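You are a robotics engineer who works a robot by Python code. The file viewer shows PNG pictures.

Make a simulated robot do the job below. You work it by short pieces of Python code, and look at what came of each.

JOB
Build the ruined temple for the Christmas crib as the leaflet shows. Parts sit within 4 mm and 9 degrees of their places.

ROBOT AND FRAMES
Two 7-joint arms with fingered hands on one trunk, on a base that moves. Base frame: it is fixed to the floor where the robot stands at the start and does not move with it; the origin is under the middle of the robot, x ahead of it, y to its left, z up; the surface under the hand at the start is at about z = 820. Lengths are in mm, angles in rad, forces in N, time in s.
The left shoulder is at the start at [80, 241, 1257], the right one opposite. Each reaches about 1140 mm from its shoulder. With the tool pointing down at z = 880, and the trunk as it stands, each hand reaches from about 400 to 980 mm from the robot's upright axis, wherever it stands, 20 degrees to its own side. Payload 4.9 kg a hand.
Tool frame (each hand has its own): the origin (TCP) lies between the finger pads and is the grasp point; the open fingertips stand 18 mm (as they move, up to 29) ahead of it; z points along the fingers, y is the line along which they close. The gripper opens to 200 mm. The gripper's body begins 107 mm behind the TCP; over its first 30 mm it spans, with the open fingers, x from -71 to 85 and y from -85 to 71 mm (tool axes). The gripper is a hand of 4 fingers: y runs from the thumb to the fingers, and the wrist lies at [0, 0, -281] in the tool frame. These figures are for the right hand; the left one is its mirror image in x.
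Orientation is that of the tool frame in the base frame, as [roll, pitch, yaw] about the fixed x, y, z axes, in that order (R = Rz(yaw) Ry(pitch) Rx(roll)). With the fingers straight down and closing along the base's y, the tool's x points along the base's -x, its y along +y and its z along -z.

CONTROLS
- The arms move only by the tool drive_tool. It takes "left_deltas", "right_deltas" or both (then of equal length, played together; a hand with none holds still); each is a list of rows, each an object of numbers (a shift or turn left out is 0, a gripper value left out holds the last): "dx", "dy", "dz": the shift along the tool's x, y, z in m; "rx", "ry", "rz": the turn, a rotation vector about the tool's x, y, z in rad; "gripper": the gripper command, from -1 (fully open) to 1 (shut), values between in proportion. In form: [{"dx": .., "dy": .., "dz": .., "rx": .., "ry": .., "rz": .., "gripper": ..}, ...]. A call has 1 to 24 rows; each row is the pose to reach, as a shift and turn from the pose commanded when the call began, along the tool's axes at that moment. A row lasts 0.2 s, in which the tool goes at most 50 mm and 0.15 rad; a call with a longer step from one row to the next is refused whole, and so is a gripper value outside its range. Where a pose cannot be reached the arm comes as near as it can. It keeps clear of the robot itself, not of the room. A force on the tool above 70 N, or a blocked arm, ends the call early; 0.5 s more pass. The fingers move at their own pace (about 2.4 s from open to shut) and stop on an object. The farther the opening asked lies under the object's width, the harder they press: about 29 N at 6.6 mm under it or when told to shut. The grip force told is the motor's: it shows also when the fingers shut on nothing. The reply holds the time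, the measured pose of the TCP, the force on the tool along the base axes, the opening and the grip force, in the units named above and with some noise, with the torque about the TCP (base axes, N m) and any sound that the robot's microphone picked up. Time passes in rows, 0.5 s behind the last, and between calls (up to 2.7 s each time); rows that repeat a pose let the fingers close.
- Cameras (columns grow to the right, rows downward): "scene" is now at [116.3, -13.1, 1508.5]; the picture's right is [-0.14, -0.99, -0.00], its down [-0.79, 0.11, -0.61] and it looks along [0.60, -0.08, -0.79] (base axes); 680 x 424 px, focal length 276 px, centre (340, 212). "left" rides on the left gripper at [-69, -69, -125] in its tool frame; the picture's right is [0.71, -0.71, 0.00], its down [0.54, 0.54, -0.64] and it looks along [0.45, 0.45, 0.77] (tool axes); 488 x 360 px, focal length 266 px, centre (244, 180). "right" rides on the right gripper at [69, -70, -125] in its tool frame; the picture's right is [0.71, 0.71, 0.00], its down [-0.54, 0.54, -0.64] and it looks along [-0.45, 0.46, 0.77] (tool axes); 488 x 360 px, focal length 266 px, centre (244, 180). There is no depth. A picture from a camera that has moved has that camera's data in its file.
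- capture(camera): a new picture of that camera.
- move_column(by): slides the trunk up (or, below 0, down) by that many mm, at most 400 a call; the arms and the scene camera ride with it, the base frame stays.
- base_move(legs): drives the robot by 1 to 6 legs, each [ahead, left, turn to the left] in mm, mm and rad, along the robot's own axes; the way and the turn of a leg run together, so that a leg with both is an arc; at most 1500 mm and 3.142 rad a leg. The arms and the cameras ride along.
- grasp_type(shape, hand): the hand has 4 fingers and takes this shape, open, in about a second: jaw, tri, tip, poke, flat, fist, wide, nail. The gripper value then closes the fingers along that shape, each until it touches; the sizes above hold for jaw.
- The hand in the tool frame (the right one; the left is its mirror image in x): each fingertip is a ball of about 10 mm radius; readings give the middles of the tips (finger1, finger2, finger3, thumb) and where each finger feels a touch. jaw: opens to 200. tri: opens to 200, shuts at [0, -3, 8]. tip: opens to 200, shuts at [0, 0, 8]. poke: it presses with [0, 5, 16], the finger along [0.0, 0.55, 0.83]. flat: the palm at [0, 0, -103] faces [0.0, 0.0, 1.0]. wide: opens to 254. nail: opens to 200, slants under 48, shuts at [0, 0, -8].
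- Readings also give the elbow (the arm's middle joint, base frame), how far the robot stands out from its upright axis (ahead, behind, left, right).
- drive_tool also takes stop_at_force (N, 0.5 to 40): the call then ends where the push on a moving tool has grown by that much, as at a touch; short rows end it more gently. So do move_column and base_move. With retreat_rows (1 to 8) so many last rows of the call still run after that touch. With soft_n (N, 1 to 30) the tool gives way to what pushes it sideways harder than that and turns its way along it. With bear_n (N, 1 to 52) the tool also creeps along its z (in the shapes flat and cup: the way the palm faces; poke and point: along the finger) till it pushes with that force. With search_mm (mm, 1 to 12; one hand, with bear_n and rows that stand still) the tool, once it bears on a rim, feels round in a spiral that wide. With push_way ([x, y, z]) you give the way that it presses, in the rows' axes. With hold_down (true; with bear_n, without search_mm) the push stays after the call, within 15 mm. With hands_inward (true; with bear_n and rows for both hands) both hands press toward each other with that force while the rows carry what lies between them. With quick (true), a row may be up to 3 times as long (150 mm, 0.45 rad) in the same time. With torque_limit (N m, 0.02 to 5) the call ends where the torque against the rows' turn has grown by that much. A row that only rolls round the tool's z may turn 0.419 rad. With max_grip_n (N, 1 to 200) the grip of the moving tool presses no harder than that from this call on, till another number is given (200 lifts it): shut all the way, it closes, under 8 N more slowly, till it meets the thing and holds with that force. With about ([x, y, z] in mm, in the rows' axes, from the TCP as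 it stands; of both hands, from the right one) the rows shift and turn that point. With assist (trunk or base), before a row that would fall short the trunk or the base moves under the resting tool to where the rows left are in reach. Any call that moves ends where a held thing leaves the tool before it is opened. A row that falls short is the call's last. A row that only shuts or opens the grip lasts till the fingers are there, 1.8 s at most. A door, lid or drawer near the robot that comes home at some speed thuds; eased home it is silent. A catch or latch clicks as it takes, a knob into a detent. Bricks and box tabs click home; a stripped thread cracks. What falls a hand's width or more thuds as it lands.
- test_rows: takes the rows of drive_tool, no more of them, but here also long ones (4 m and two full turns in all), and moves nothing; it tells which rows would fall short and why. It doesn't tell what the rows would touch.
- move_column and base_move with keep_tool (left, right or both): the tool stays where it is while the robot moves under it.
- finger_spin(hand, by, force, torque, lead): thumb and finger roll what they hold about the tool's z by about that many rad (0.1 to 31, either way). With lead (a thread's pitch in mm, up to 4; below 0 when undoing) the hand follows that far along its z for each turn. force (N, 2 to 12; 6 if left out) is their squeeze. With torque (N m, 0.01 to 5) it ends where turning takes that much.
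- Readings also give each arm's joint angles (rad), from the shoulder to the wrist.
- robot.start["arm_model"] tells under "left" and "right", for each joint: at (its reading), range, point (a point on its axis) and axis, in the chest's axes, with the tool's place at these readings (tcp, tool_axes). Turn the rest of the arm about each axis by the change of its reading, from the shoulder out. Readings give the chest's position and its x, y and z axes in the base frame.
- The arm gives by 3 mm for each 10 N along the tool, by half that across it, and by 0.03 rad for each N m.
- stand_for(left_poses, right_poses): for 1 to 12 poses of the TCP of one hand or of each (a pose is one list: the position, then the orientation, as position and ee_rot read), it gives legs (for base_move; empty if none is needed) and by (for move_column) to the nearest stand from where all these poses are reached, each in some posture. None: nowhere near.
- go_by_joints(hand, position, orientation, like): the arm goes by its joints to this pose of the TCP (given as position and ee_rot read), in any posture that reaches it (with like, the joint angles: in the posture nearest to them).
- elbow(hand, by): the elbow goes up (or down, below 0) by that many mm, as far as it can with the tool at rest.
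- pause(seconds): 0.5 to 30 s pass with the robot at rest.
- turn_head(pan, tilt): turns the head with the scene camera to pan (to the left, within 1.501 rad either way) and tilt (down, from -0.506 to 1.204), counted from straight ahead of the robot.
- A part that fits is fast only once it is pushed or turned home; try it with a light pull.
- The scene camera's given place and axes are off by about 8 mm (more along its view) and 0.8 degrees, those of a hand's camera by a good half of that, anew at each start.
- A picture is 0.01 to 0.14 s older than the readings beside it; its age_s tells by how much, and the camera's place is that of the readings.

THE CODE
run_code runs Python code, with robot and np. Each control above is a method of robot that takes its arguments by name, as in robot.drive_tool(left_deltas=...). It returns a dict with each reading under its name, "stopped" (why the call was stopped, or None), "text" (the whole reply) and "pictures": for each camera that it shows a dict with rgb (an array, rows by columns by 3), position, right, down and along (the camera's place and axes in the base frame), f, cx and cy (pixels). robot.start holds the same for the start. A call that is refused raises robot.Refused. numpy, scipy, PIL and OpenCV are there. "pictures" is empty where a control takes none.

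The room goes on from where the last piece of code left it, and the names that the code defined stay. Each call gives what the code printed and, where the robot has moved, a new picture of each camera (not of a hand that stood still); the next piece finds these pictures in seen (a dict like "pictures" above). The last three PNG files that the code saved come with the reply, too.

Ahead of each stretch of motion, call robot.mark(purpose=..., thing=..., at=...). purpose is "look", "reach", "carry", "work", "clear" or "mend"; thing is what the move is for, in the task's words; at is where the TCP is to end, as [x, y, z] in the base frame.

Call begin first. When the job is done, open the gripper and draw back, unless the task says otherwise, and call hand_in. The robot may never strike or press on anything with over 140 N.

Request:
begin()

```text
The code runs in /workdir/runs/start0.
clock: 0.0
left_position: [597.3, 270.4, 1116.1]
left_ee_rot: [3.14, -0.002, -3.141]
left_contact_force: [-0.2, 0.0, 0.1]
left_ft_torque: [0.0, 0.02, 0.01]
left_width: 200.1
left_grasp_force: 0.0
left_shape: jaw
left_fingertips: [[-110.7, 0.2, 7.8], [0.5, 109.4, 8.2], [110.8, -0.2, 8.0], [0.5, -110.2, 7.8]]
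left_joint angles: [0.934, 1.45, -1.138, 2.009, 1.642, -2.011, 2.634]
left_elbow: [372.9, 576.8, 1222.7]
right_position: [595.2, -648.4, 1137.9]
right_ee_rot: [-3.141, 0.0, 3.142]
right_contact_force: [0.8, -0.7, 0.1]
right_ft_torque: [0.04, 0.01, -0.01]
right_width: 199.8
right_grasp_force: 0.1
right_shape: jaw
right_fingertips: [[108.8, 0.4, 8.1], [-0.1, 108.9, 8.3], [-108.5, 0.5, 7.8], [-0.7, -109.6, 7.8]]
right_joint angles: [1.426, 1.731, -1.379, 1.555, -1.412, 1.759, 1.731]
right_elbow: [183.4, -674.2, 1337.2]
trunk travel left (down, up): [-275.0, 565.0]
robot x, y, heading: [1.2, 2.0, 0.001]
stands out: [718.0, 300.0, 665.0, 769.0]
chest position: [5.3, -1.6, 1257.0]
chest axes: [[1.0, 0.0, -0.004], [0.0, 1.0, 0.0011], [0.004, -0.0011, 1.0]]
head pan, tilt: [-0.14, 0.915]
at 0 s; pictures: scene, right, left
```

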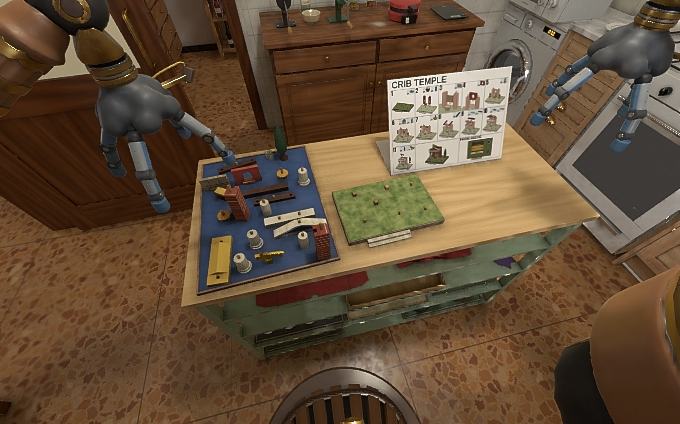

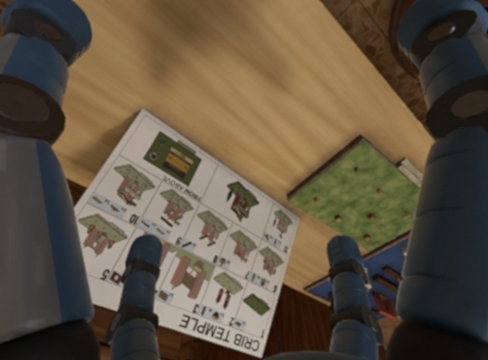

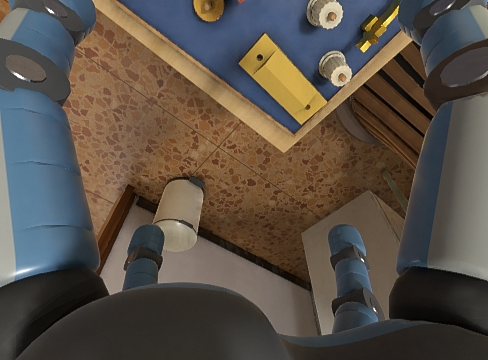

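```python
from PIL import Image
import cv2, json
print(robot.start.keys())
for k,v in robot.start.items():
    if k not in('pictures','text'): print(k, v)
p=robot.start['pictures']
for k in p: print(k,{a:b for a,b in p[k].items() if a!='rgb'})
def crop(img,box,s,name):
    im=Image.fromarray(img).crop(box); im=im.resize((int(im.width*s),int(im.height*s)),Image.LANCZOS); im.save(name)
crop(p['scene']['rgb'],(370,55,530,185),7,'a.png')
crop(p['scene']['rgb'],(185,115,345,305),6,'b.png')
crop(p['right']['rgb'],(60,100,310,360),4,'c.png')
```

```text
dict_keys(['stopped', 'text', 'clock', 'left_position', 'left_ee_rot', 'left_contact_force', 'left_ft_torque', 'left_width', 'left_grasp_force', 'left_shape', 'left_fingertips', 'left_joint angles', 'left_elbow', 'right_position', 'right_ee_rot', 'right_contact_force', 'right_ft_torque', 'right_width', 'right_grasp_force', 'right_shape', 'right_fingertips', 'right_joint angles', 'right_elbow', 'trunk travel left (down, up)', 'robot x, y, heading', 'stands out', 'chest position', 'chest axes', 'head pan, tilt', 'pictures', 'arm_model'])
stopped None
clock 0.0
left_position [597.3, 270.4, 1116.1]
left_ee_rot [3.14, -0.002, -3.141]
left_contact_force [-0.2, 0.0, 0.1]
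left_ft_torque [0.0, 0.02, 0.01]
left_width 200.1
left_grasp_force 0.0
left_shape jaw
left_fingertips [[-110.7, 0.2, 7.8], [0.5, 109.4, 8.2], [110.8, -0.2, 8.0], [0.5, -110.2, 7.8]]
left_joint angles [0.934, 1.45, -1.138, 2.009, 1.642, -2.011, 2.634]
left_elbow [372.9, 576.8, 1222.7]
right_position [595.2, -648.4, 1137.9]
right_ee_rot [-3.141, 0.0, 3.142]
right_contact_force [0.8, -0.7, 0.1]
right_ft_torque [0.04, 0.01, -0.01]
right_width 199.8
right_grasp_force 0.1
right_shape jaw
right_fingertips [[108.8, 0.4, 8.1], [-0.1, 108.9, 8.3], [-108.5, 0.5, 7.8], [-0.7, -109.6, 7.8]]
right_joint angles [1.426, 1.731, -1.379, 1.555, -1.412, 1.759, 1.731]
right_elbow [183.4, -674.2, 1337.2]
trunk travel left (down, up) [-275.0, 565.0]
robot x, y, heading [1.2, 2.0, 0.001]
stands out [718.0, 300.0, 665.0, 769.0]
chest position [5.3, -1.6, 1257.0]
chest axes [[1.0, 0.0, -0.004], [0.0, 1.0, 0.0011], [0.004, -0.0011, 1.0]]
head pan, tilt [-0.14, 0.915]
arm_model {'left': {'at': [0.93427, 1.45002, -1.13865, 2.008, 1.64201, -2.01132, 2.63318], 'range': [[-1.8675, 1.8675], [-1.15192, 2.16421], [-2.56563, 2.56563], [0.03491, 2.56563], [-2.86234, 2.86234], [-2.00713, 2.00713], [-3.00197, 3.00197]], 'point': [[74.6, 242.4, 110.5], [75.0, 242.3, 0.2], [154.2, 349.4, -15.8], [370.5, 578.6, -35.7], [463.7, 495.5, 24.1], [586.4, 273.8, 144.8], [586.9, 273.7, 74.8]], 'axis': [[-0.004, 0.0011, 1.0], [0.8042, -0.5943, 0.0038], [-0.5905, -0.7982, 0.119], [0.2753, -0.3378, -0.9], [-0.4372, 0.7898, -0.4302], [-0.8736, -0.4866, -0.0056], [-0.007, 0.001, 1.0]], 'slides': [False, False, False, False, False, False, False], 'tcp': [588.4, 273.5, -135.9], 'tool_axes': [[-1.0, 0.0002, -0.007], [0.0002, 1.0, -0.001], [0.007, -0.001, -1.0]]}, 'right': {'at': [1.42611, 1.73084, -1.37829, 1.55526, -1.4118, 1.76016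, 1.73102], 'range': [[-1.8675, 1.8675], [-1.15192, 2.16421], [-2.56563, 2.56563], [0.03491, 2.56563], [-2.86234, 2.86234], [-2.00713, 2.00713], [-3.00197, 3.00197]], 'point': [[74.6, -239.4, 111.0], [75.0, -239.6, 0.7], [94.0, -370.6, 22.3], [178.4, -669.2, 80.7], [311.5, -689.1, 113.0], [583.3, -645.1, 167.7], [583.8, -645.2, 97.7]], 'axis': [[0.004, -0.0011, -1.0], [-0.9895, -0.1442, -0.0038], [0.1417, -0.9767, 0.161], [-0.2157, 0.1283, 0.968], [0.9682, 0.1567, 0.195], [-0.1593, 0.9872, -0.0027], [0.0073, -0.0016, -1.0]], 'slides': [False, False, False, False, False, False, False], 'tcp': [585.4, -645.5, -113.0], 'tool_axes': [[-1.0, 0.0002, -0.0073], [0.0002, 1.0, -0.0015], [0.0073, -0.0016, -1.0]]}}
scene {'position': array([ 116.3,  -13.1, 1508.5]), 'right': array([-1.400e-01, -9.902e-01, -5.000e-04]), 'down': array([-0.7864,  0.1115, -0.6076]), 'along': array([ 0.6017, -0.0846, -0.7942]), 'f': 275.8, 'cx': 340.0, 'cy': 212.0, 'age_s': 0.095}
right {'position': array([ 525.6, -718. , 1264.3]), 'right': array([-7.067e-01,  7.075e-01,  1.000e-04]), 'down': array([0.542 , 0.5412, 0.6429]), 'along': array([ 0.4548,  0.4544, -0.7659]), 'f': 265.7, 'cx': 244.0, 'cy': 180.0, 'age_s': 0.097}
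left {'position': array([ 666.7,  202.7, 1242.3]), 'right': array([-7.078e-01, -7.064e-01,  1.000e-04]), 'down': array([-0.5404,  0.5415,  0.644 ]), 'along': array([-0.455 ,  0.4558, -0.765 ]), 'f': 265.7, 'cx': 244.0, 'cy': 180.0, 'age_s': 0.077}
at 0 s; pictures: a.png, b.png, c.png
```

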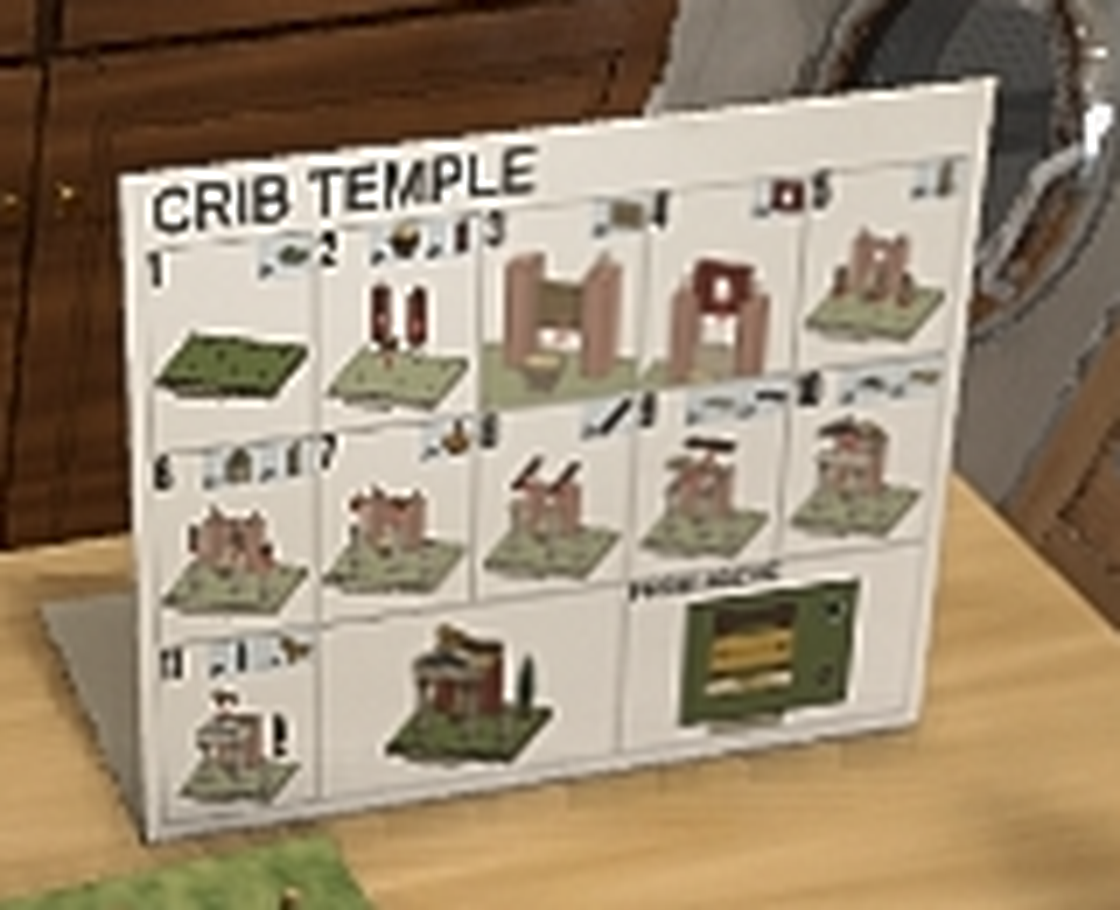

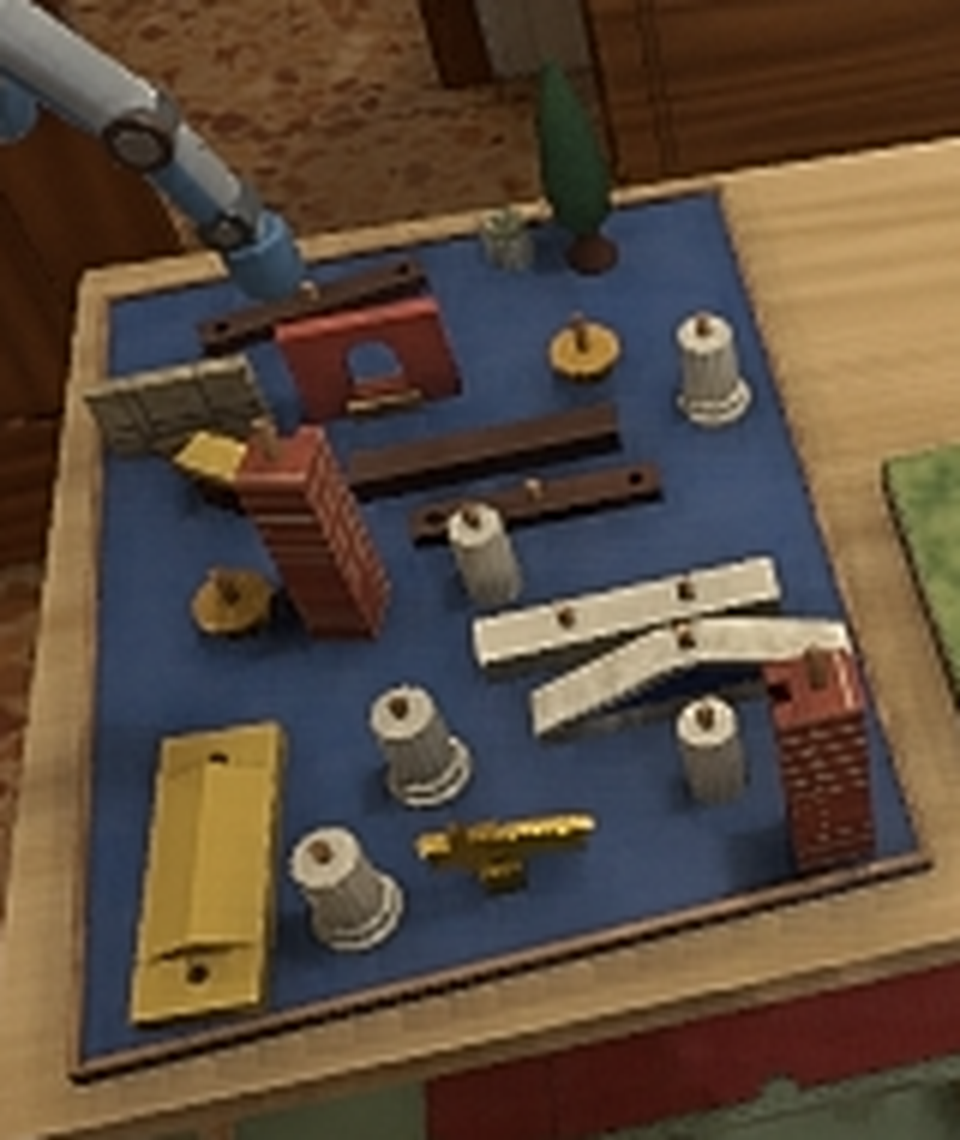

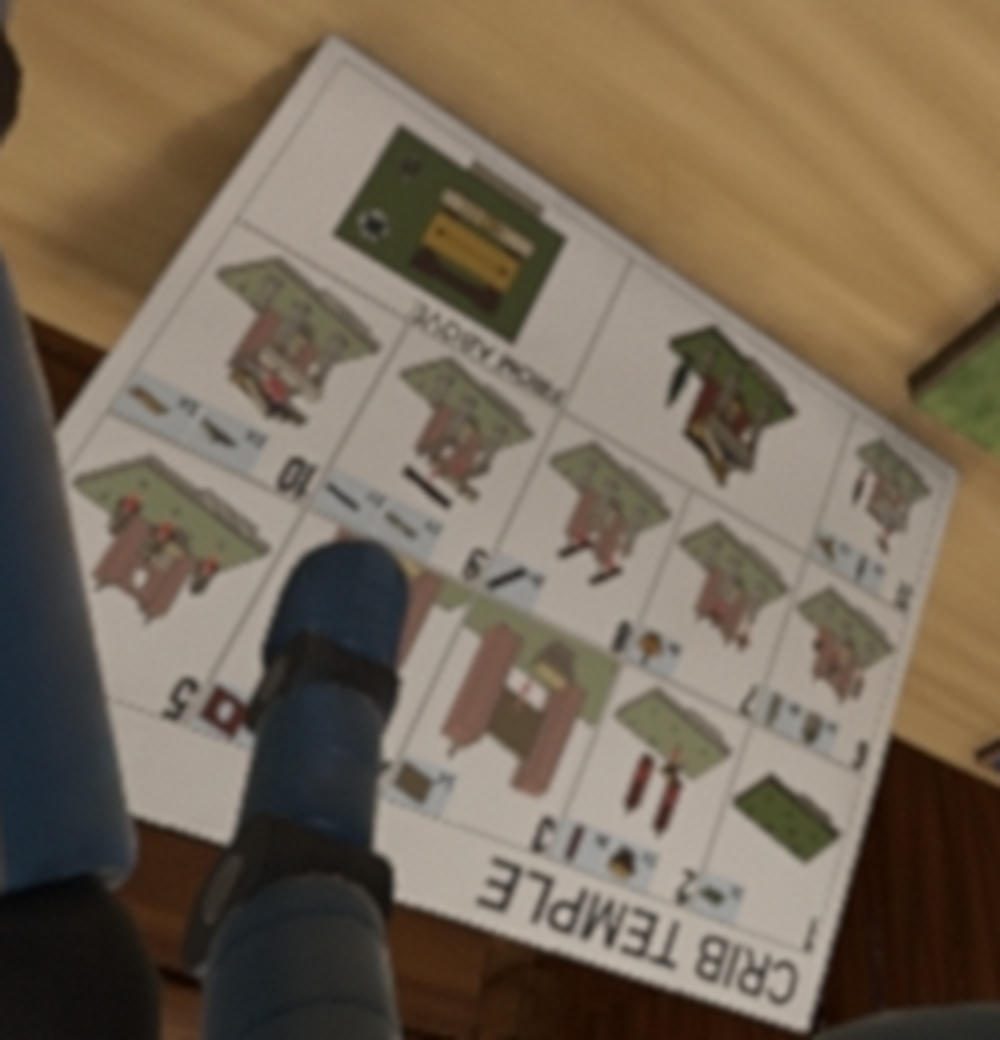

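```python
from scipy.spatial.transform import Rotation as Rot
np.set_printoptions(precision=3,suppress=True,linewidth=160)
def ray(c,u,v):
    d=c['along']+c['right']*(u-c['cx'])/c['f']+c['down']*(v-c['cy'])/c['f']
    return d/np.linalg.norm(d)
def onz(c,u,v,z):
    d=ray(c,u,v); return c['position']+d*(z-c['position'][2])/d[2]
def proj(c,P):
    d=np.asarray(P,float)-c['position']
    z=d@c['along']
    return np.stack([c['cx']+c['f']*(d@c['right'])/z, c['cy']+c['f']*(d@c['down'])/z],-1)
def tri(obs):
    A=np.zeros((3,3));b=np.zeros(3)
    for c,u,v in obs:
        d=ray(c,u,v);M=np.eye(3)-np.outer(d,d);A+=M;b+=M@c['position']
    P=np.linalg.solve(A,b)
    return P,[ (proj(c,P)-[u,v]).round(1) for c,u,v in obs]
S0=p['scene'];R0=p['right'];L0=p['left']
for n,(u,v) in dict(tabFL=(182,305),tabFR=(600,215),tabBL=(198,160),trFL=(197,294),trFR=(340,259),trBR=(304,147),trBL=(203,165),lfL=(391,175),lfR=(501,158),bFL=(349,245),bFR=(444,222),bBR=(419,176),bBL=(332,192)).items():
    print(n,onz(S0,u,v,820))
print(tri([(S0,370+122/7,55+175/7),(R0,60+812/4,100+1030/4)]))
print(tri([(S0,370+150/7,55+842/7),(R0,60+955/4,100+470/4)]))
print(tri([(S0,370+920/7,55+722/7),(R0,60+333/4,100+37/4)]))
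cs=[robot.capture(camera='scene') for i in range(6)]
print(cs[0].keys())
ims=[c['pictures']['scene']['rgb'].astype(float) for c in cs]
print(np.std(ims,0).mean(), [c['pictures']['scene']['position'] for c in cs])
crop(np.mean(ims,0).astype(np.uint8),(320,165,460,255),8,'a.png')
crop(L0['rgb'],(160,0,420,160),4,'b.png')
```

```text
tabFL [403.563 345.532 820.   ]
tabFR [ 512.557 -886.837  820.   ]
tabBL [949.381 396.521 820.   ]
trFL [427.477 313.253 820.   ]
trFR [474.98  -63.409 820.   ]
trBR [968.083   6.332 820.   ]
trBL [919.33  374.094 820.   ]
lfL [ 774.403 -286.134  820.   ]
lfR [ 803.189 -710.711  820.   ]
bFL [515.809 -95.356 820.   ]
bFR [ 555.158 -395.921  820.   ]
bBR [ 755.898 -381.682  820.   ]
bBL [724.638 -71.809 820.   ]
(array([ 918.501, -272.022, 1088.539]), [array([ 0.1, -1.1]), array([ 0.5, -1.7])])
(array([ 770.389, -284.213,  828.136]), [array([-0.3, -1.1]), array([ 0.6, -1.5])])
(array([ 790.688, -698.984,  832.955]), [array([-0.1, -0.3]), array([ 0.2, -0.6])])
dict_keys(['stopped', 'text', 'taken', 'pictures'])
0.6616373156823256 [array([ 116.3,  -13.1, 1508.5]), array([ 116.3,  -13.1, 1508.5]), array([ 116.3,  -13.1, 1508.5]), array([ 116.3,  -13.1, 1508.5]), array([ 116.3,  -13.1, 1508.5]), array([ 116.3,  -13.1, 1508.5])]
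at 0 s; pictures: a.png, b.png
```

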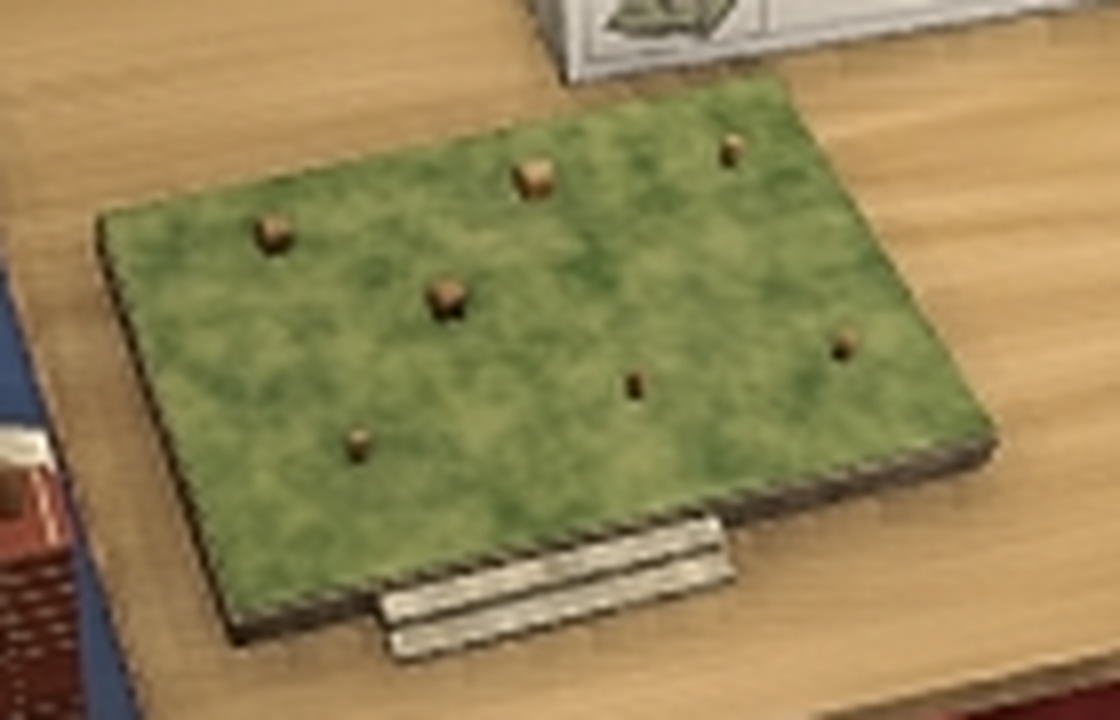

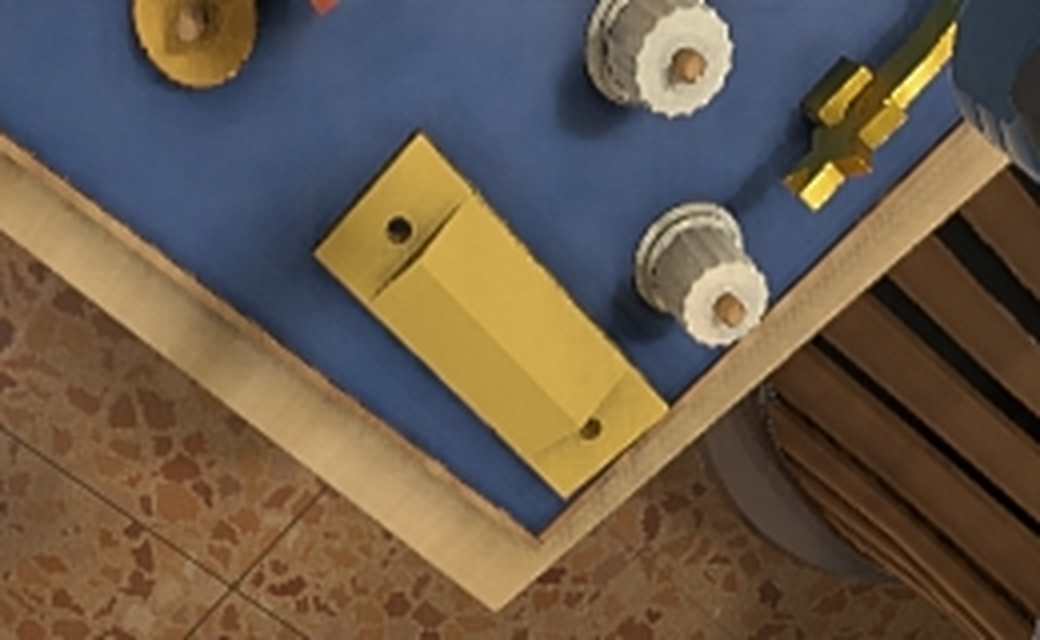

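```python
import time
def avg(cam,n=12):
    cs=[robot.capture(camera=cam)['pictures'][cam] for i in range(n)]
    c=dict(cs[-1]); c['img']=np.mean([k['rgb'].astype(np.float32) for k in cs],0); c['rgb']=np.clip(c['img']+.5,0,255).astype(np.uint8)
    for k in('position','right','down','along'): c[k]=np.mean([q[k] for q in cs],0)
    return c
t=time.time();R0=avg('right',30);print(time.time()-t)
def deconv(img,sig,k=0.003):
    pad=16;I=np.pad(img,((pad,pad),(pad,pad),(0,0)),mode='reflect')
    fy=np.fft.fftfreq(I.shape[0])[:,None];fx=np.fft.fftfreq(I.shape[1])[None,:]
    H=np.exp(-2*np.pi**2*sig**2*(fx**2+fy**2))
    W=H*(1+k)/(H*H+k)
    return np.stack([np.fft.ifft2(np.fft.fft2(I[...,i])*W).real for i in range(3)],-1)[pad:-pad,pad:-pad]
def rect(c,img,O,U,V,w,h,s,name=None,gain=1):
    # orthographic resample: O + U*x + V*y
    xs,ys=np.meshgrid(np.arange(int(w*s))/s,np.arange(int(h*s))/s)
    P=np.asarray(O)+xs[...,None]*np.asarray(U)+ys[...,None]*np.asarray(V)
    uv=proj(c,P).astype(np.float32)-0.5
    o=cv2.remap(img.astype(np.float32),uv[...,0],uv[...,1],cv2.INTER_CUBIC)
    o=np.clip(o*gain,0,255).astype(np.uint8)
    if name: Image.fromarray(o).save(name)
    return o
TL=np.array([918.5,-272,1088.5]);BL=np.array([770.4,-284.2,828.1]);BR=np.array([790.7,-699,833.])
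U=(BR-BL)/np.linalg.norm(BR-BL);V=(BL-TL)/np.linalg.norm(BL-TL)
rect(R0,deconv(R0['img'],1.0),TL-U*10-V*10,U,V,440,320,3.2,'a.png',1.3);
```

```text
12.359560012817383
at 0 s; pictures: a.png
```

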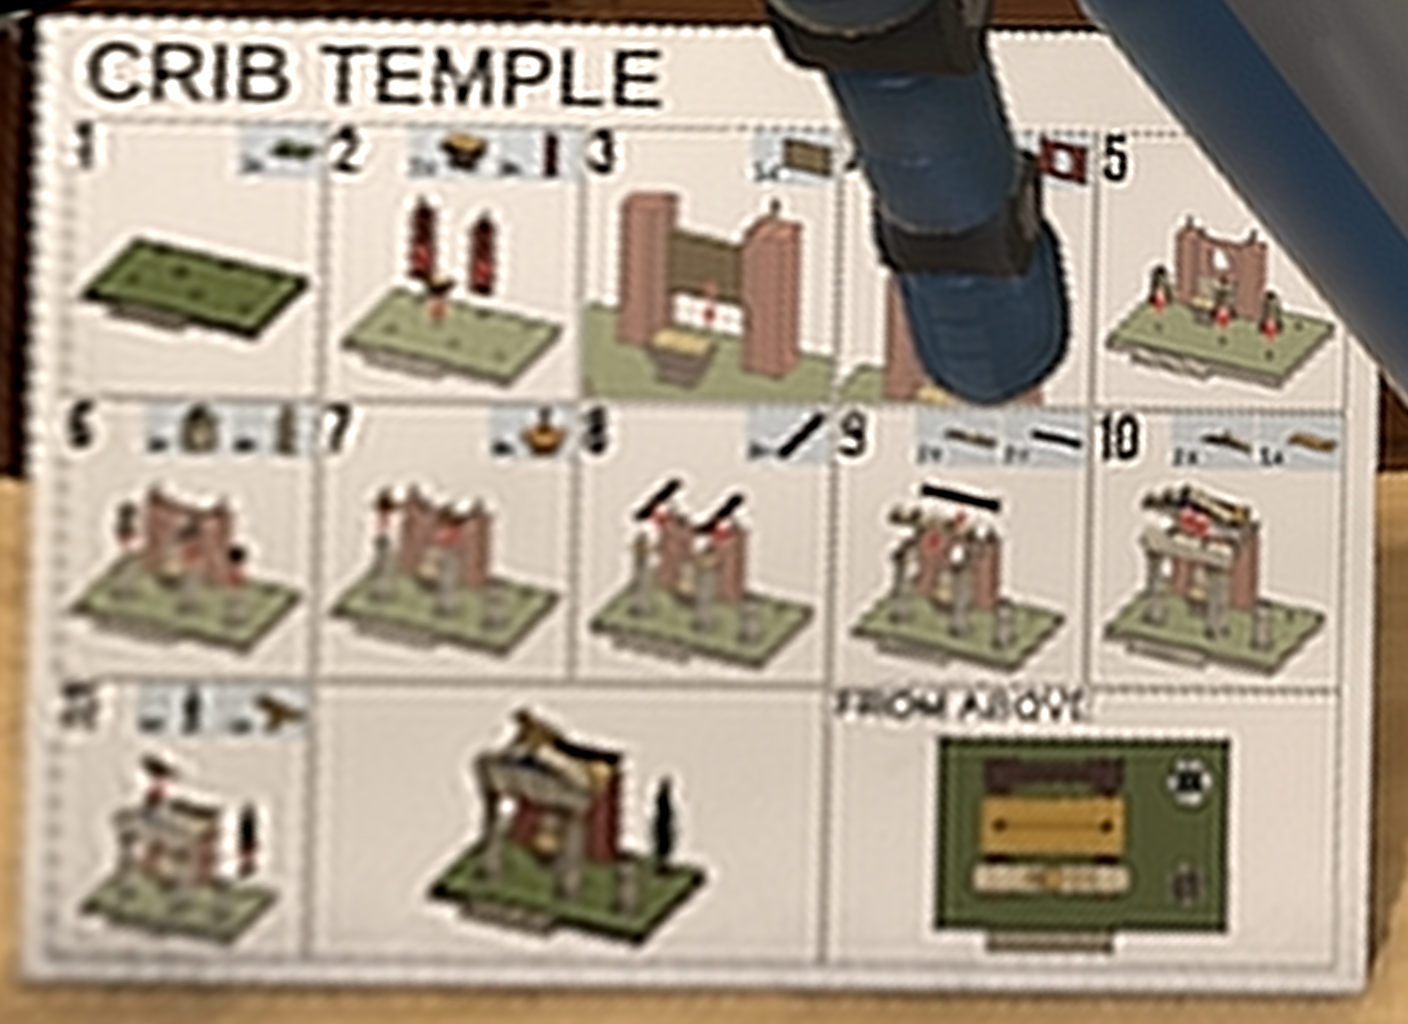

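```python
LOG=[]; last=robot.start
def Rm(rpy): return Rot.from_euler('xyz',rpy).as_matrix()
def rpy(R): return Rot.from_matrix(R).as_euler('xyz')
RD=np.diag([-1.,1,-1])
def Rz(a): return Rot.from_euler('z',a,degrees=True).as_matrix()
def Ry(a): return Rot.from_euler('y',a,degrees=True).as_matrix()
def Rx(a): return Rot.from_euler('x',a,degrees=True).as_matrix()
def down(yaw): return Rz(yaw)@RD
def camR(c): 
    M=np.stack([c['right'],c['down'],c['along']],1); u,s,vt=np.linalg.svd(M); return u@vt
for h,c in(('left',L0),('right',R0)):
    R=Rm(last[h+'_ee_rot']);P=np.array(last[h+'_position'])
    print(h,R.T@(c['position']-P)); print(R.T@camR(c))
cs=[robot.capture(camera='left') for i in range(3)]
for c in cs: print(c['text'],c['taken'],{a:b for a,b in c['pictures']['left'].items() if a!='rgb'})
print([a for a in dir(robot) if not a.startswith('_')])
```

```text
left [ -69.107  -67.54  -126.446]
[[ 0.708  0.541  0.453]
 [-0.706  0.543  0.455]
 [ 0.    -0.642  0.767]]
right [  69.628  -69.647 -126.359]
[[ 0.706 -0.542 -0.455]
 [ 0.708  0.541  0.455]
 [-0.001 -0.643  0.766]]
taken  {'position': array([ 666.7,  202.7, 1242.3]), 'right': array([-0.708, -0.706,  0.   ]), 'down': array([-0.54 ,  0.541,  0.644]), 'along': array([-0.455,  0.456, -0.765]), 'f': 265.7, 'cx': 244.0, 'cy': 180.0, 'age_s': 0.077}
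taken  {'position': array([ 666.7,  202.7, 1242.3]), 'right': array([-0.708, -0.706,  0.   ]), 'down': array([-0.54 ,  0.541,  0.644]), 'along': array([-0.455,  0.456, -0.765]), 'f': 265.7, 'cx': 244.0, 'cy': 180.0, 'age_s': 0.077}
taken  {'position': array([ 666.7,  202.7, 1242.3]), 'right': array([-0.708, -0.706,  0.   ]), 'down': array([-0.54 ,  0.541,  0.644]), 'along': array([-0.455,  0.456, -0.765]), 'f': 265.7, 'cx': 244.0, 'cy': 180.0, 'age_s': 0.077}
['Refused', 'start']
at 0 s; pictures: none, as the robot has not moved
```

```python
from scipy.spatial.transform import Slerp
GR={'left':-1.0,'right':-1.0}
def upd(r):
    global last
    if 'left_position' in r: last=r; LOG.append({k:v for k,v in r.items() if k not in('pictures','text')})
    return r
def pose(h): return np.array(last[h+'_position'],float),Rm(last[h+'_ee_rot'])
def mkrows(P0,R0,wps,step=42,rstep=0.13,g0=None,ease=True):
    # wps: list of (P,R[,g]); returns absolute poses list
    Ps=[np.array(P0,float)]+[np.array(w[0],float) for w in wps];Rs=[R0]+[w[1] for w in wps]
    gs=[g0]
    for w in wps: gs.append(w[2] if len(w)>2 and w[2] is not None else gs[-1])
    L=[0]
    for i in range(1,len(Ps)):
        L.append(L[-1]+max(np.linalg.norm(Ps[i]-Ps[i-1])/step,Rot.from_matrix(Rs[i-1].T@Rs[i]).magnitude()/rstep,1e-3))
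    T=L[-1]
    if ease and T>1.5:
        n=int(np.ceil(T+1)); w=np.ones(n); w[0]=w[-1]=0.5; s=np.cumsum(w)/w.sum()*T
    else:
        n=max(1,int(np.ceil(T))); s=np.arange(1,n+1)/n*T
    s=np.minimum(s,T)
    sl=Slerp(L,Rot.from_matrix(np.array(Rs)))
    Ps=np.array(Ps)
    return [(np.array([np.interp(t,L,Ps[:,k]) for k in range(3)]),sl(t).as_matrix(),None if g0 is None else float(np.interp(t,L,gs))) for t in s]
def torows(P0,R0,ab):
    rows=[]
    for P,R,g in ab:
        d=R0.T@(P-P0)/1000; rv=Rot.from_matrix(R0.T@R).as_rotvec()
        r=dict(dx=d[0],dy=d[1],dz=d[2],rx=rv[0],ry=rv[1],rz=rv[2]); r={k:float(v) for k,v in r.items()}
        if g is not None: r['gripper']=float(np.clip(g,-1,1))
        rows.append(r)
    return rows
def brief(r,h):
    print('t',r['clock'],'stop',r['stopped'],h,r[h+'_position'],np.round(np.degrees(rpy(Rm(r[h+'_ee_rot'])@RD.T)),2),'F',r[h+'_contact_force'],'T',r[h+'_ft_torque'],'w',r[h+'_width'],'g',r[h+'_grasp_force'],{k:v for k,v in r.items() if 'sound' in k or 'touch' in k or 'mean' in k})
def test(h,wps):
    P0,R0=pose(h)
    r=robot.test_rows(**{h+'_deltas':torows(P0,R0,[(np.array(w[0],float),w[1],None) for w in wps])}); print(r['text']); return r
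def go(h,wps,step=42,rstep=0.13,ease=True,hold=0,**kw):
    P0,R0=pose(h)
    useg=any(len(w)>2 and w[2] is not None for w in wps)
    ab=mkrows(P0,R0,wps,step,rstep,GR[h] if useg else None,ease); ab+= [ab[-1]]*hold
    while ab:
        k=len(ab) if len(ab)<=24 else (len(ab)+1)//2 if len(ab)<=48 else 24
        part,ab=ab[:k],ab[k:]
        r=upd(robot.drive_tool(**{h+'_deltas':torows(P0,R0,part)},**kw))
        if useg: GR[h]=part[-1][2]
        if r['stopped']: break
        P0,R0=part[-1][0],part[-1][1]
    brief(r,h); return r
CM={'left':np.array([-69.,-69,-125]),'right':np.array([69.,-69.5,-125])}
N=np.cross(V,U);N/=np.linalg.norm(N);print(N)
def leafpose(u,v,dist):
    C=TL+U*u+V*v+N*dist
    R=Rz(3)@Ry(-33)@down(-45)
    return C-R@CM['right'],R
for uv in[(300,150),(130,160)]:
    P,R=leafpose(*uv,240);print(P,R[:,2])
    tips=np.array([[110,0,8],[0,110,8],[-110,0,8],[0,-110,8]])@R.T+P
    print(tips,(tips-TL)@N)
test('right',[leafpose(300,150,240),leafpose(130,160,240)]);
```

```text
[-0.868 -0.037  0.495]
[ 800.756 -578.299 1029.147] [ 0.544  0.029 -0.839]
[[ 735.892 -503.81   980.075]
 [ 866.18  -496.982 1064.801]
 [ 874.322 -652.332 1064.801]
 [ 744.034 -659.161  980.075]] [113.272  41.91   40.534 111.896]
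[ 787.507 -408.921 1018.456] [ 0.544  0.029 -0.839]
[[ 722.644 -334.432  969.384]
 [ 852.931 -327.604 1054.11 ]
 [ 861.073 -482.954 1054.11 ]
 [ 730.785 -489.782  969.384]] [113.272  41.91   40.534 111.896]
every row is in reach
right fingertips at the last pose, as now bent (base frame): [[721.0, -334.0, 971.0], [851.0, -327.0, 1055.0], [859.0, -481.0, 1055.0], [729.0, -488.0, 971.0]]
at 0 s; pictures: scene
```

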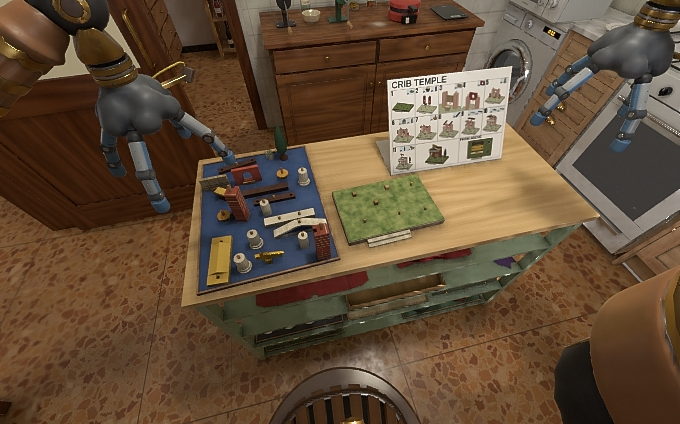

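```python
P,R=leafpose(300,150,240)
robot.mark(purpose='look',thing='leaflet',at=P.tolist())
r=go('right',[(P,R)])
RA=avg('right',24)
rect(RA,deconv(RA['img'],0.95),TL+U*130-V*0,U,V,300,300,4.5,'a.png',1.2);
```

```text
t 3.0 stop None right [798.8, -576.9, 1030.4] [ 24.56 -22.46 -47.13] F [0.4, 0.1, -0.3] T [0.02, 0.0, 0.01] w 199.8 g 0.0 {}
at 3 s; pictures: scene, right, a.png
```

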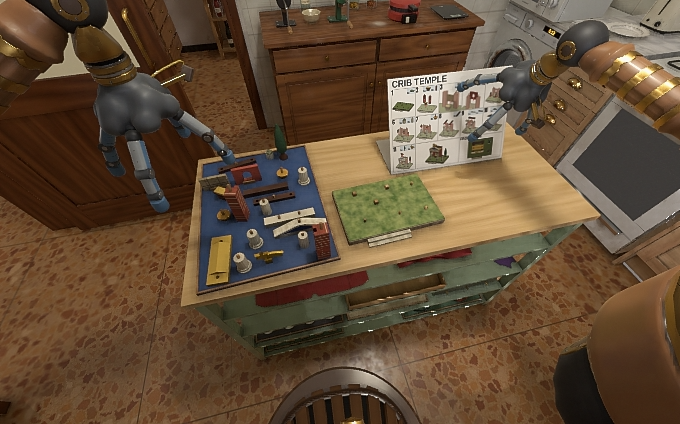

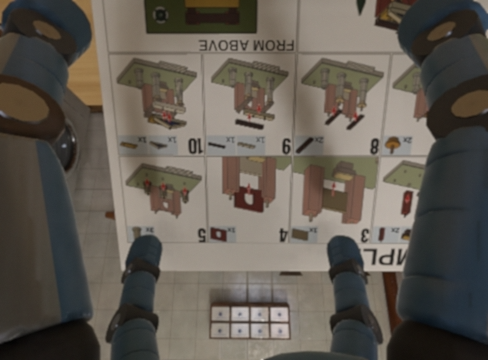

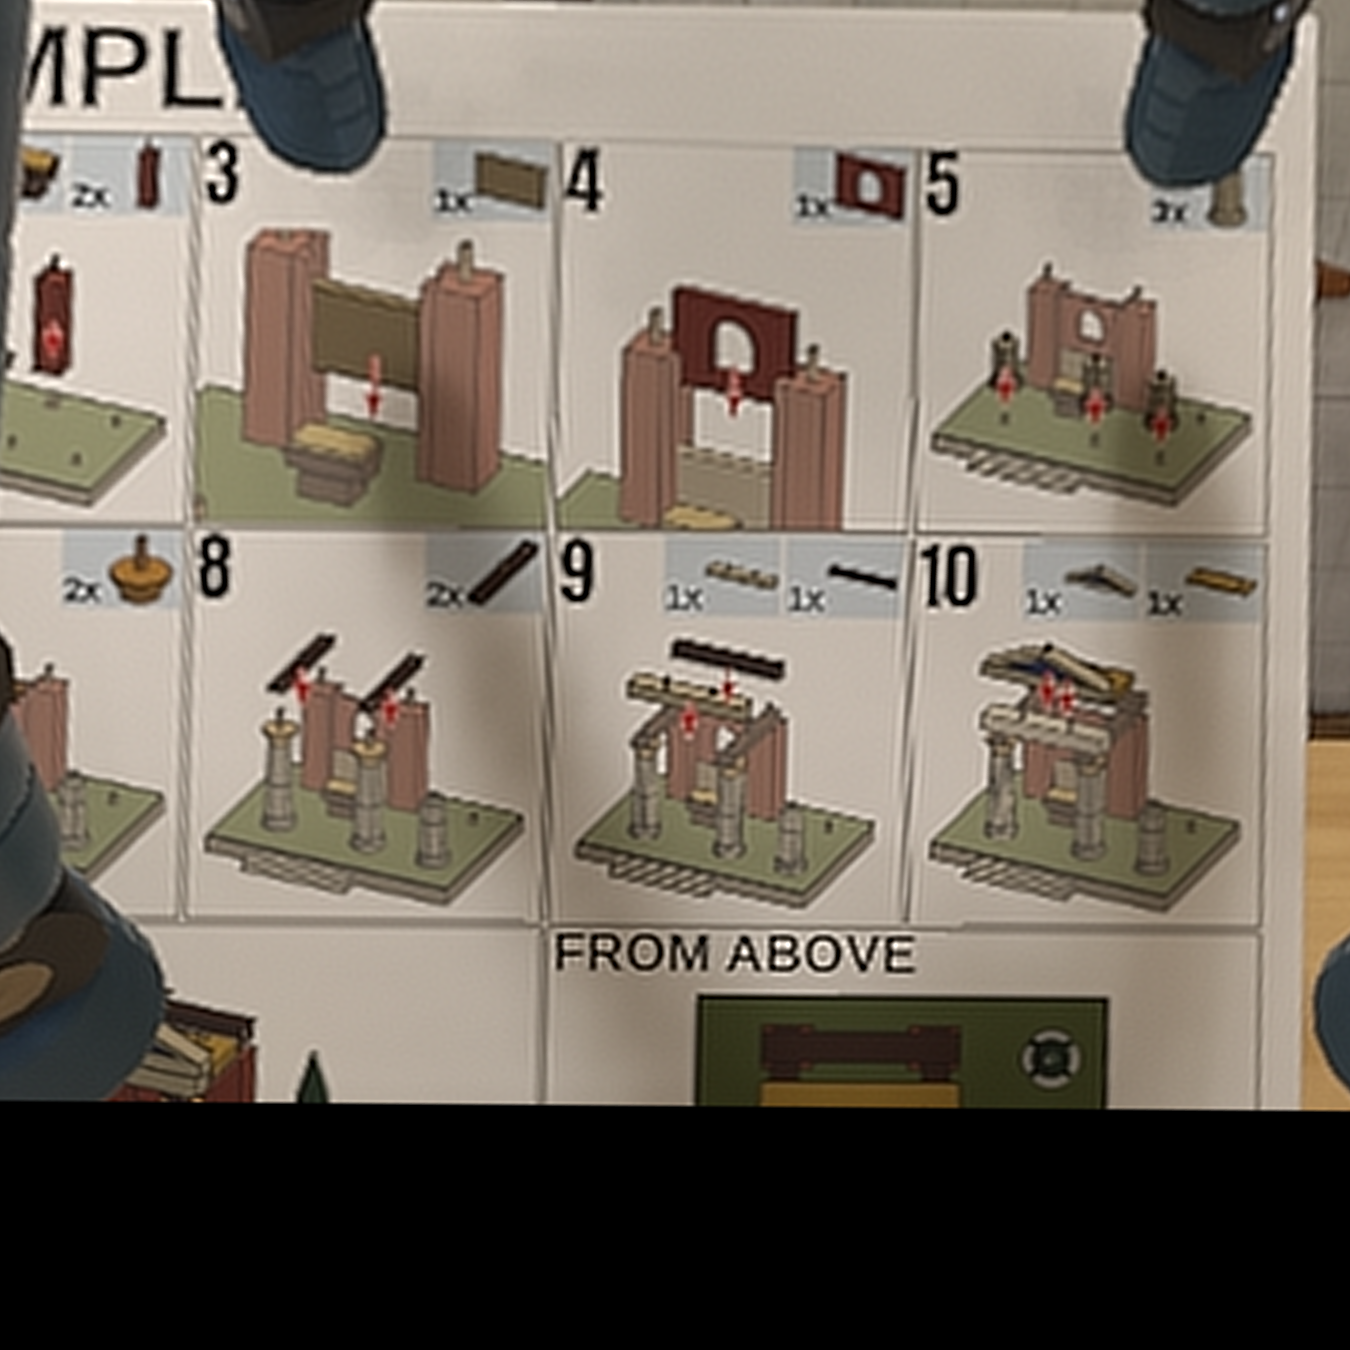

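```python
P,R=leafpose(135,200,236)
robot.mark(purpose='look',thing='leaflet',at=P.tolist())
r=go('right',[(P,R)])
RB=avg('right',30)
rect(RB,deconv(RB['img'],0.95),TL+U*0+V*25,U,V,290,275,4.8,'a.png',1.2);
rect(RB,deconv(RB['img'],0.95),TL+U*5+V*200,U,V,230,95,7,'b.png',1.5);
```

```text
t 4.7 stop None right [771.5, -414.5, 982.0] [ 24.79 -22.86 -46.9 ] F [-0.4, -0.1, -0.4] T [0.02, 0.06, -0.02] w 199.8 g 0.0 {}
at 5 s; pictures: scene, right, a.png, b.png
```

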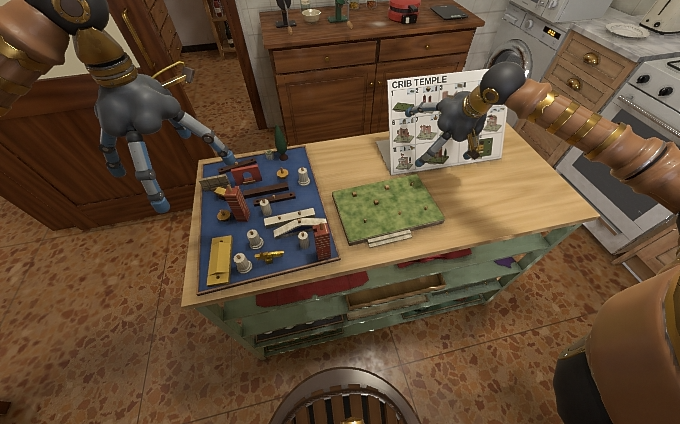

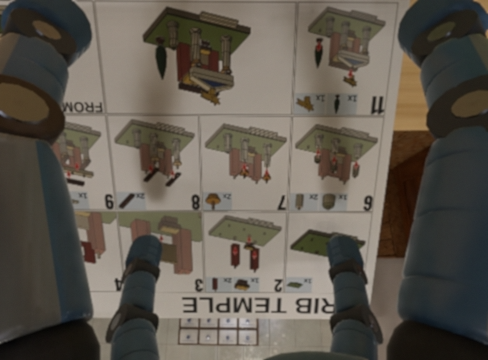

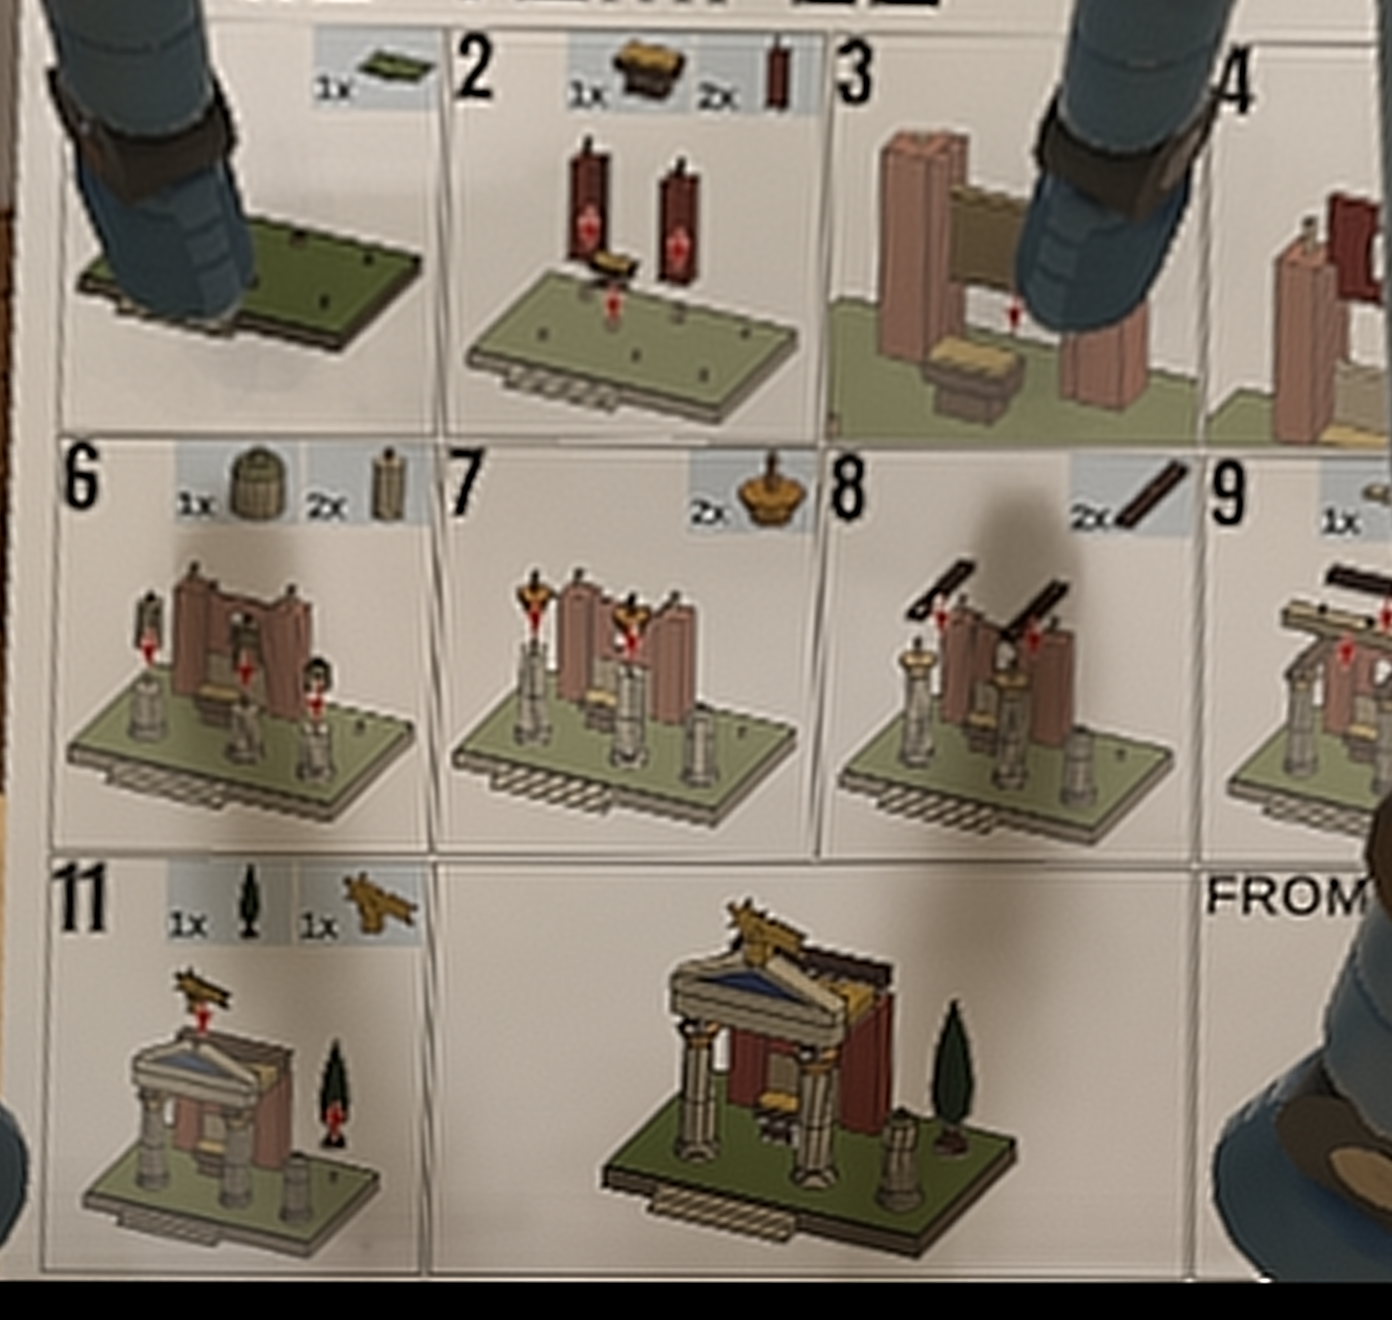

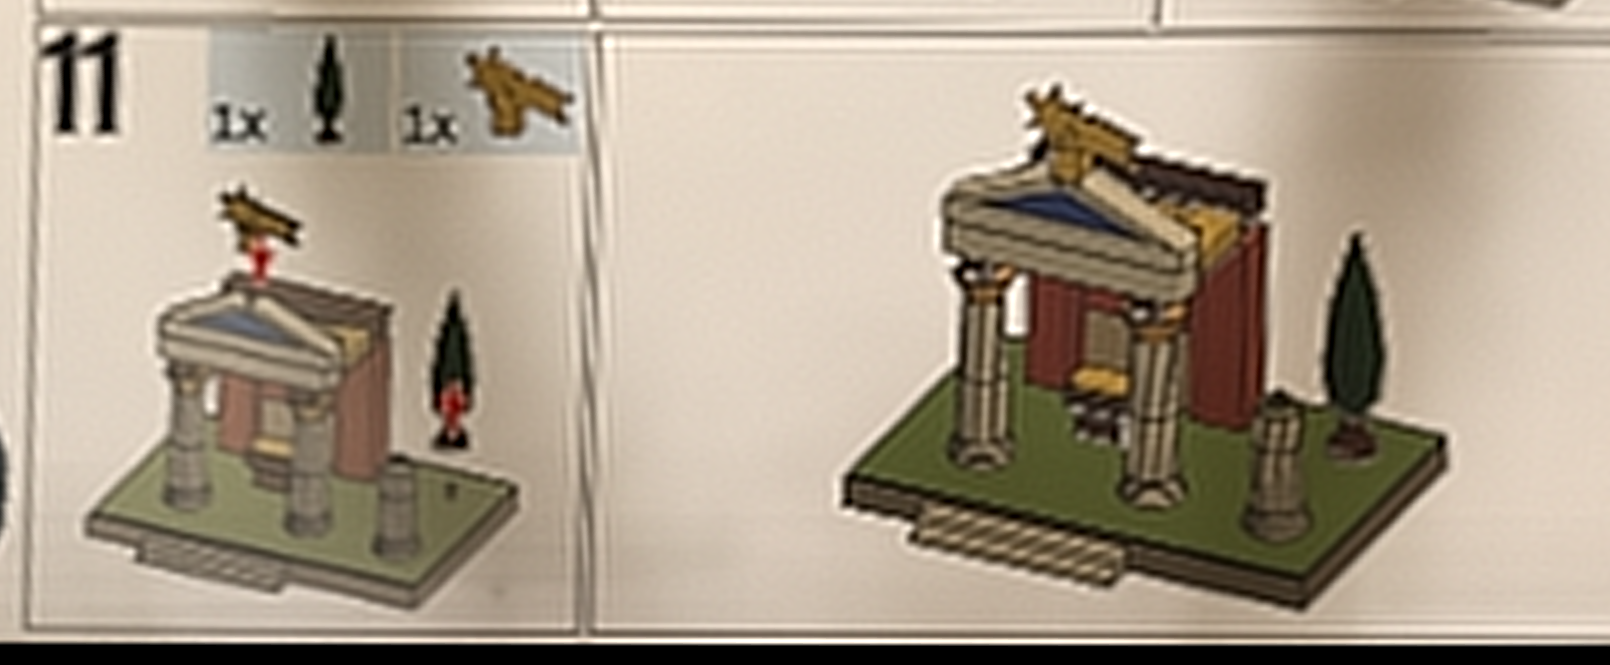

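```python
for c,l in((R0,robot.start),(RA,LOG[0]),(RB,LOG[1])):
    R=Rm(l['right_ee_rot']);P=np.array(l['right_position'])
    print(R.T@(c['position']-P), np.degrees(Rot.from_matrix(R.T@camR(c)).as_euler('ZXZ')))
for l in [robot.start]+LOG: print(l['left_position'],l['left_ee_rot'],l['chest position'],l['robot x, y, heading'],l['left_fingertips'])
print(robot.capture(camera='left')['pictures']['left']['position'])
rect(RA,deconv(RA['img'],0.95),TL+U*170+V*25,U,V,170,95,9,'a.png',1.3);
rect(R0,deconv(R0['img'],0.9),TL+U*250+V*200,U,V,150,95,8,'b.png',1.6);
for yaw in(-84,-129,-174):
    test('left',[((600,200,1050),down(yaw/2)),((600,200,1050),down(yaw)),((740,290,850),down(yaw)),((740,290,1050),down(yaw)),((640,-200,1100),down(yaw)),((640,-200,860),down(yaw)),((715,-345,900),down(yaw))])
```

```text
[  69.628  -69.647 -126.359] [-134.98    40.034 -179.952]
[  69.149  -69.812 -125.191] [-135.023   39.981  179.991]
[  69.537  -69.15  -123.514] [-135.001   40.051  179.972]
[597.3, 270.4, 1116.1] [3.14, -0.002, -3.141] [5.3, -1.6, 1257.0] [1.2, 2.0, 0.001] [[-110.7, 0.2, 7.8], [0.5, 109.4, 8.2], [110.8, -0.2, 8.0], [0.5, -110.2, 7.8]]
[596.9, 270.7, 1116.3] [3.14, -0.002, -3.141] [5.6, -1.3, 1255.5] [1.2, 2.0, 0.001] [[-110.7, 0.2, 7.8], [0.5, 109.4, 8.2], [110.8, -0.2, 8.0], [0.5, -110.2, 7.8]]
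[595.8, 270.9, 1117.1] [3.14, -0.002, -3.141] [5.1, -0.7, 1257.7] [1.2, 2.0, 0.001] [[-110.7, 0.2, 7.8], [0.5, 109.4, 8.2], [110.8, -0.2, 8.0], [0.5, -110.2, 7.8]]
[ 666.1  203.2 1241.5]
left hand would fall short: row 7 (row 7: the arm would meet the other arm; short by 19.0 mm and 0.0 rad; the last pose is in reach with the trunk moved by -50.0 mm; with assist the robot looks for a place from which the rows are in reach)
left fingertips at the last pose, as now bent (base frame): [[727.0, -453.0, 894.0], [825.0, -333.0, 894.0], [704.0, -235.0, 893.0], [606.0, -356.0, 893.0]]
left hand would fall short: row 7 (row 7: the arm would meet the other arm; short by 16.0 mm and 0.0 rad; the last pose is in reach with the trunk moved by -50.0 mm; with assist the robot looks for a place from which the rows are in reach)
left fingertips at the last pose, as now bent (base frame): [[646.0, -430.0, 893.0], [801.0, -413.0, 894.0], [785.0, -259.0, 893.0], [630.0, -275.0, 893.0]]
left hand would fall short: row 7 (row 7: the arm would meet the other arm; short by 24.0 mm and 0.0 rad; the last pose is in reach with the trunk moved by -50.0 mm; with assist the robot looks for a place from which the rows are in reach)
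left fingertips at the last pose, as now bent (base frame): [[606.0, -356.0, 893.0], [727.0, -453.0, 894.0], [825.0, -333.0, 894.0], [704.0, -235.0, 893.0]]
at 5 s; pictures: scene, a.png, b.png
```

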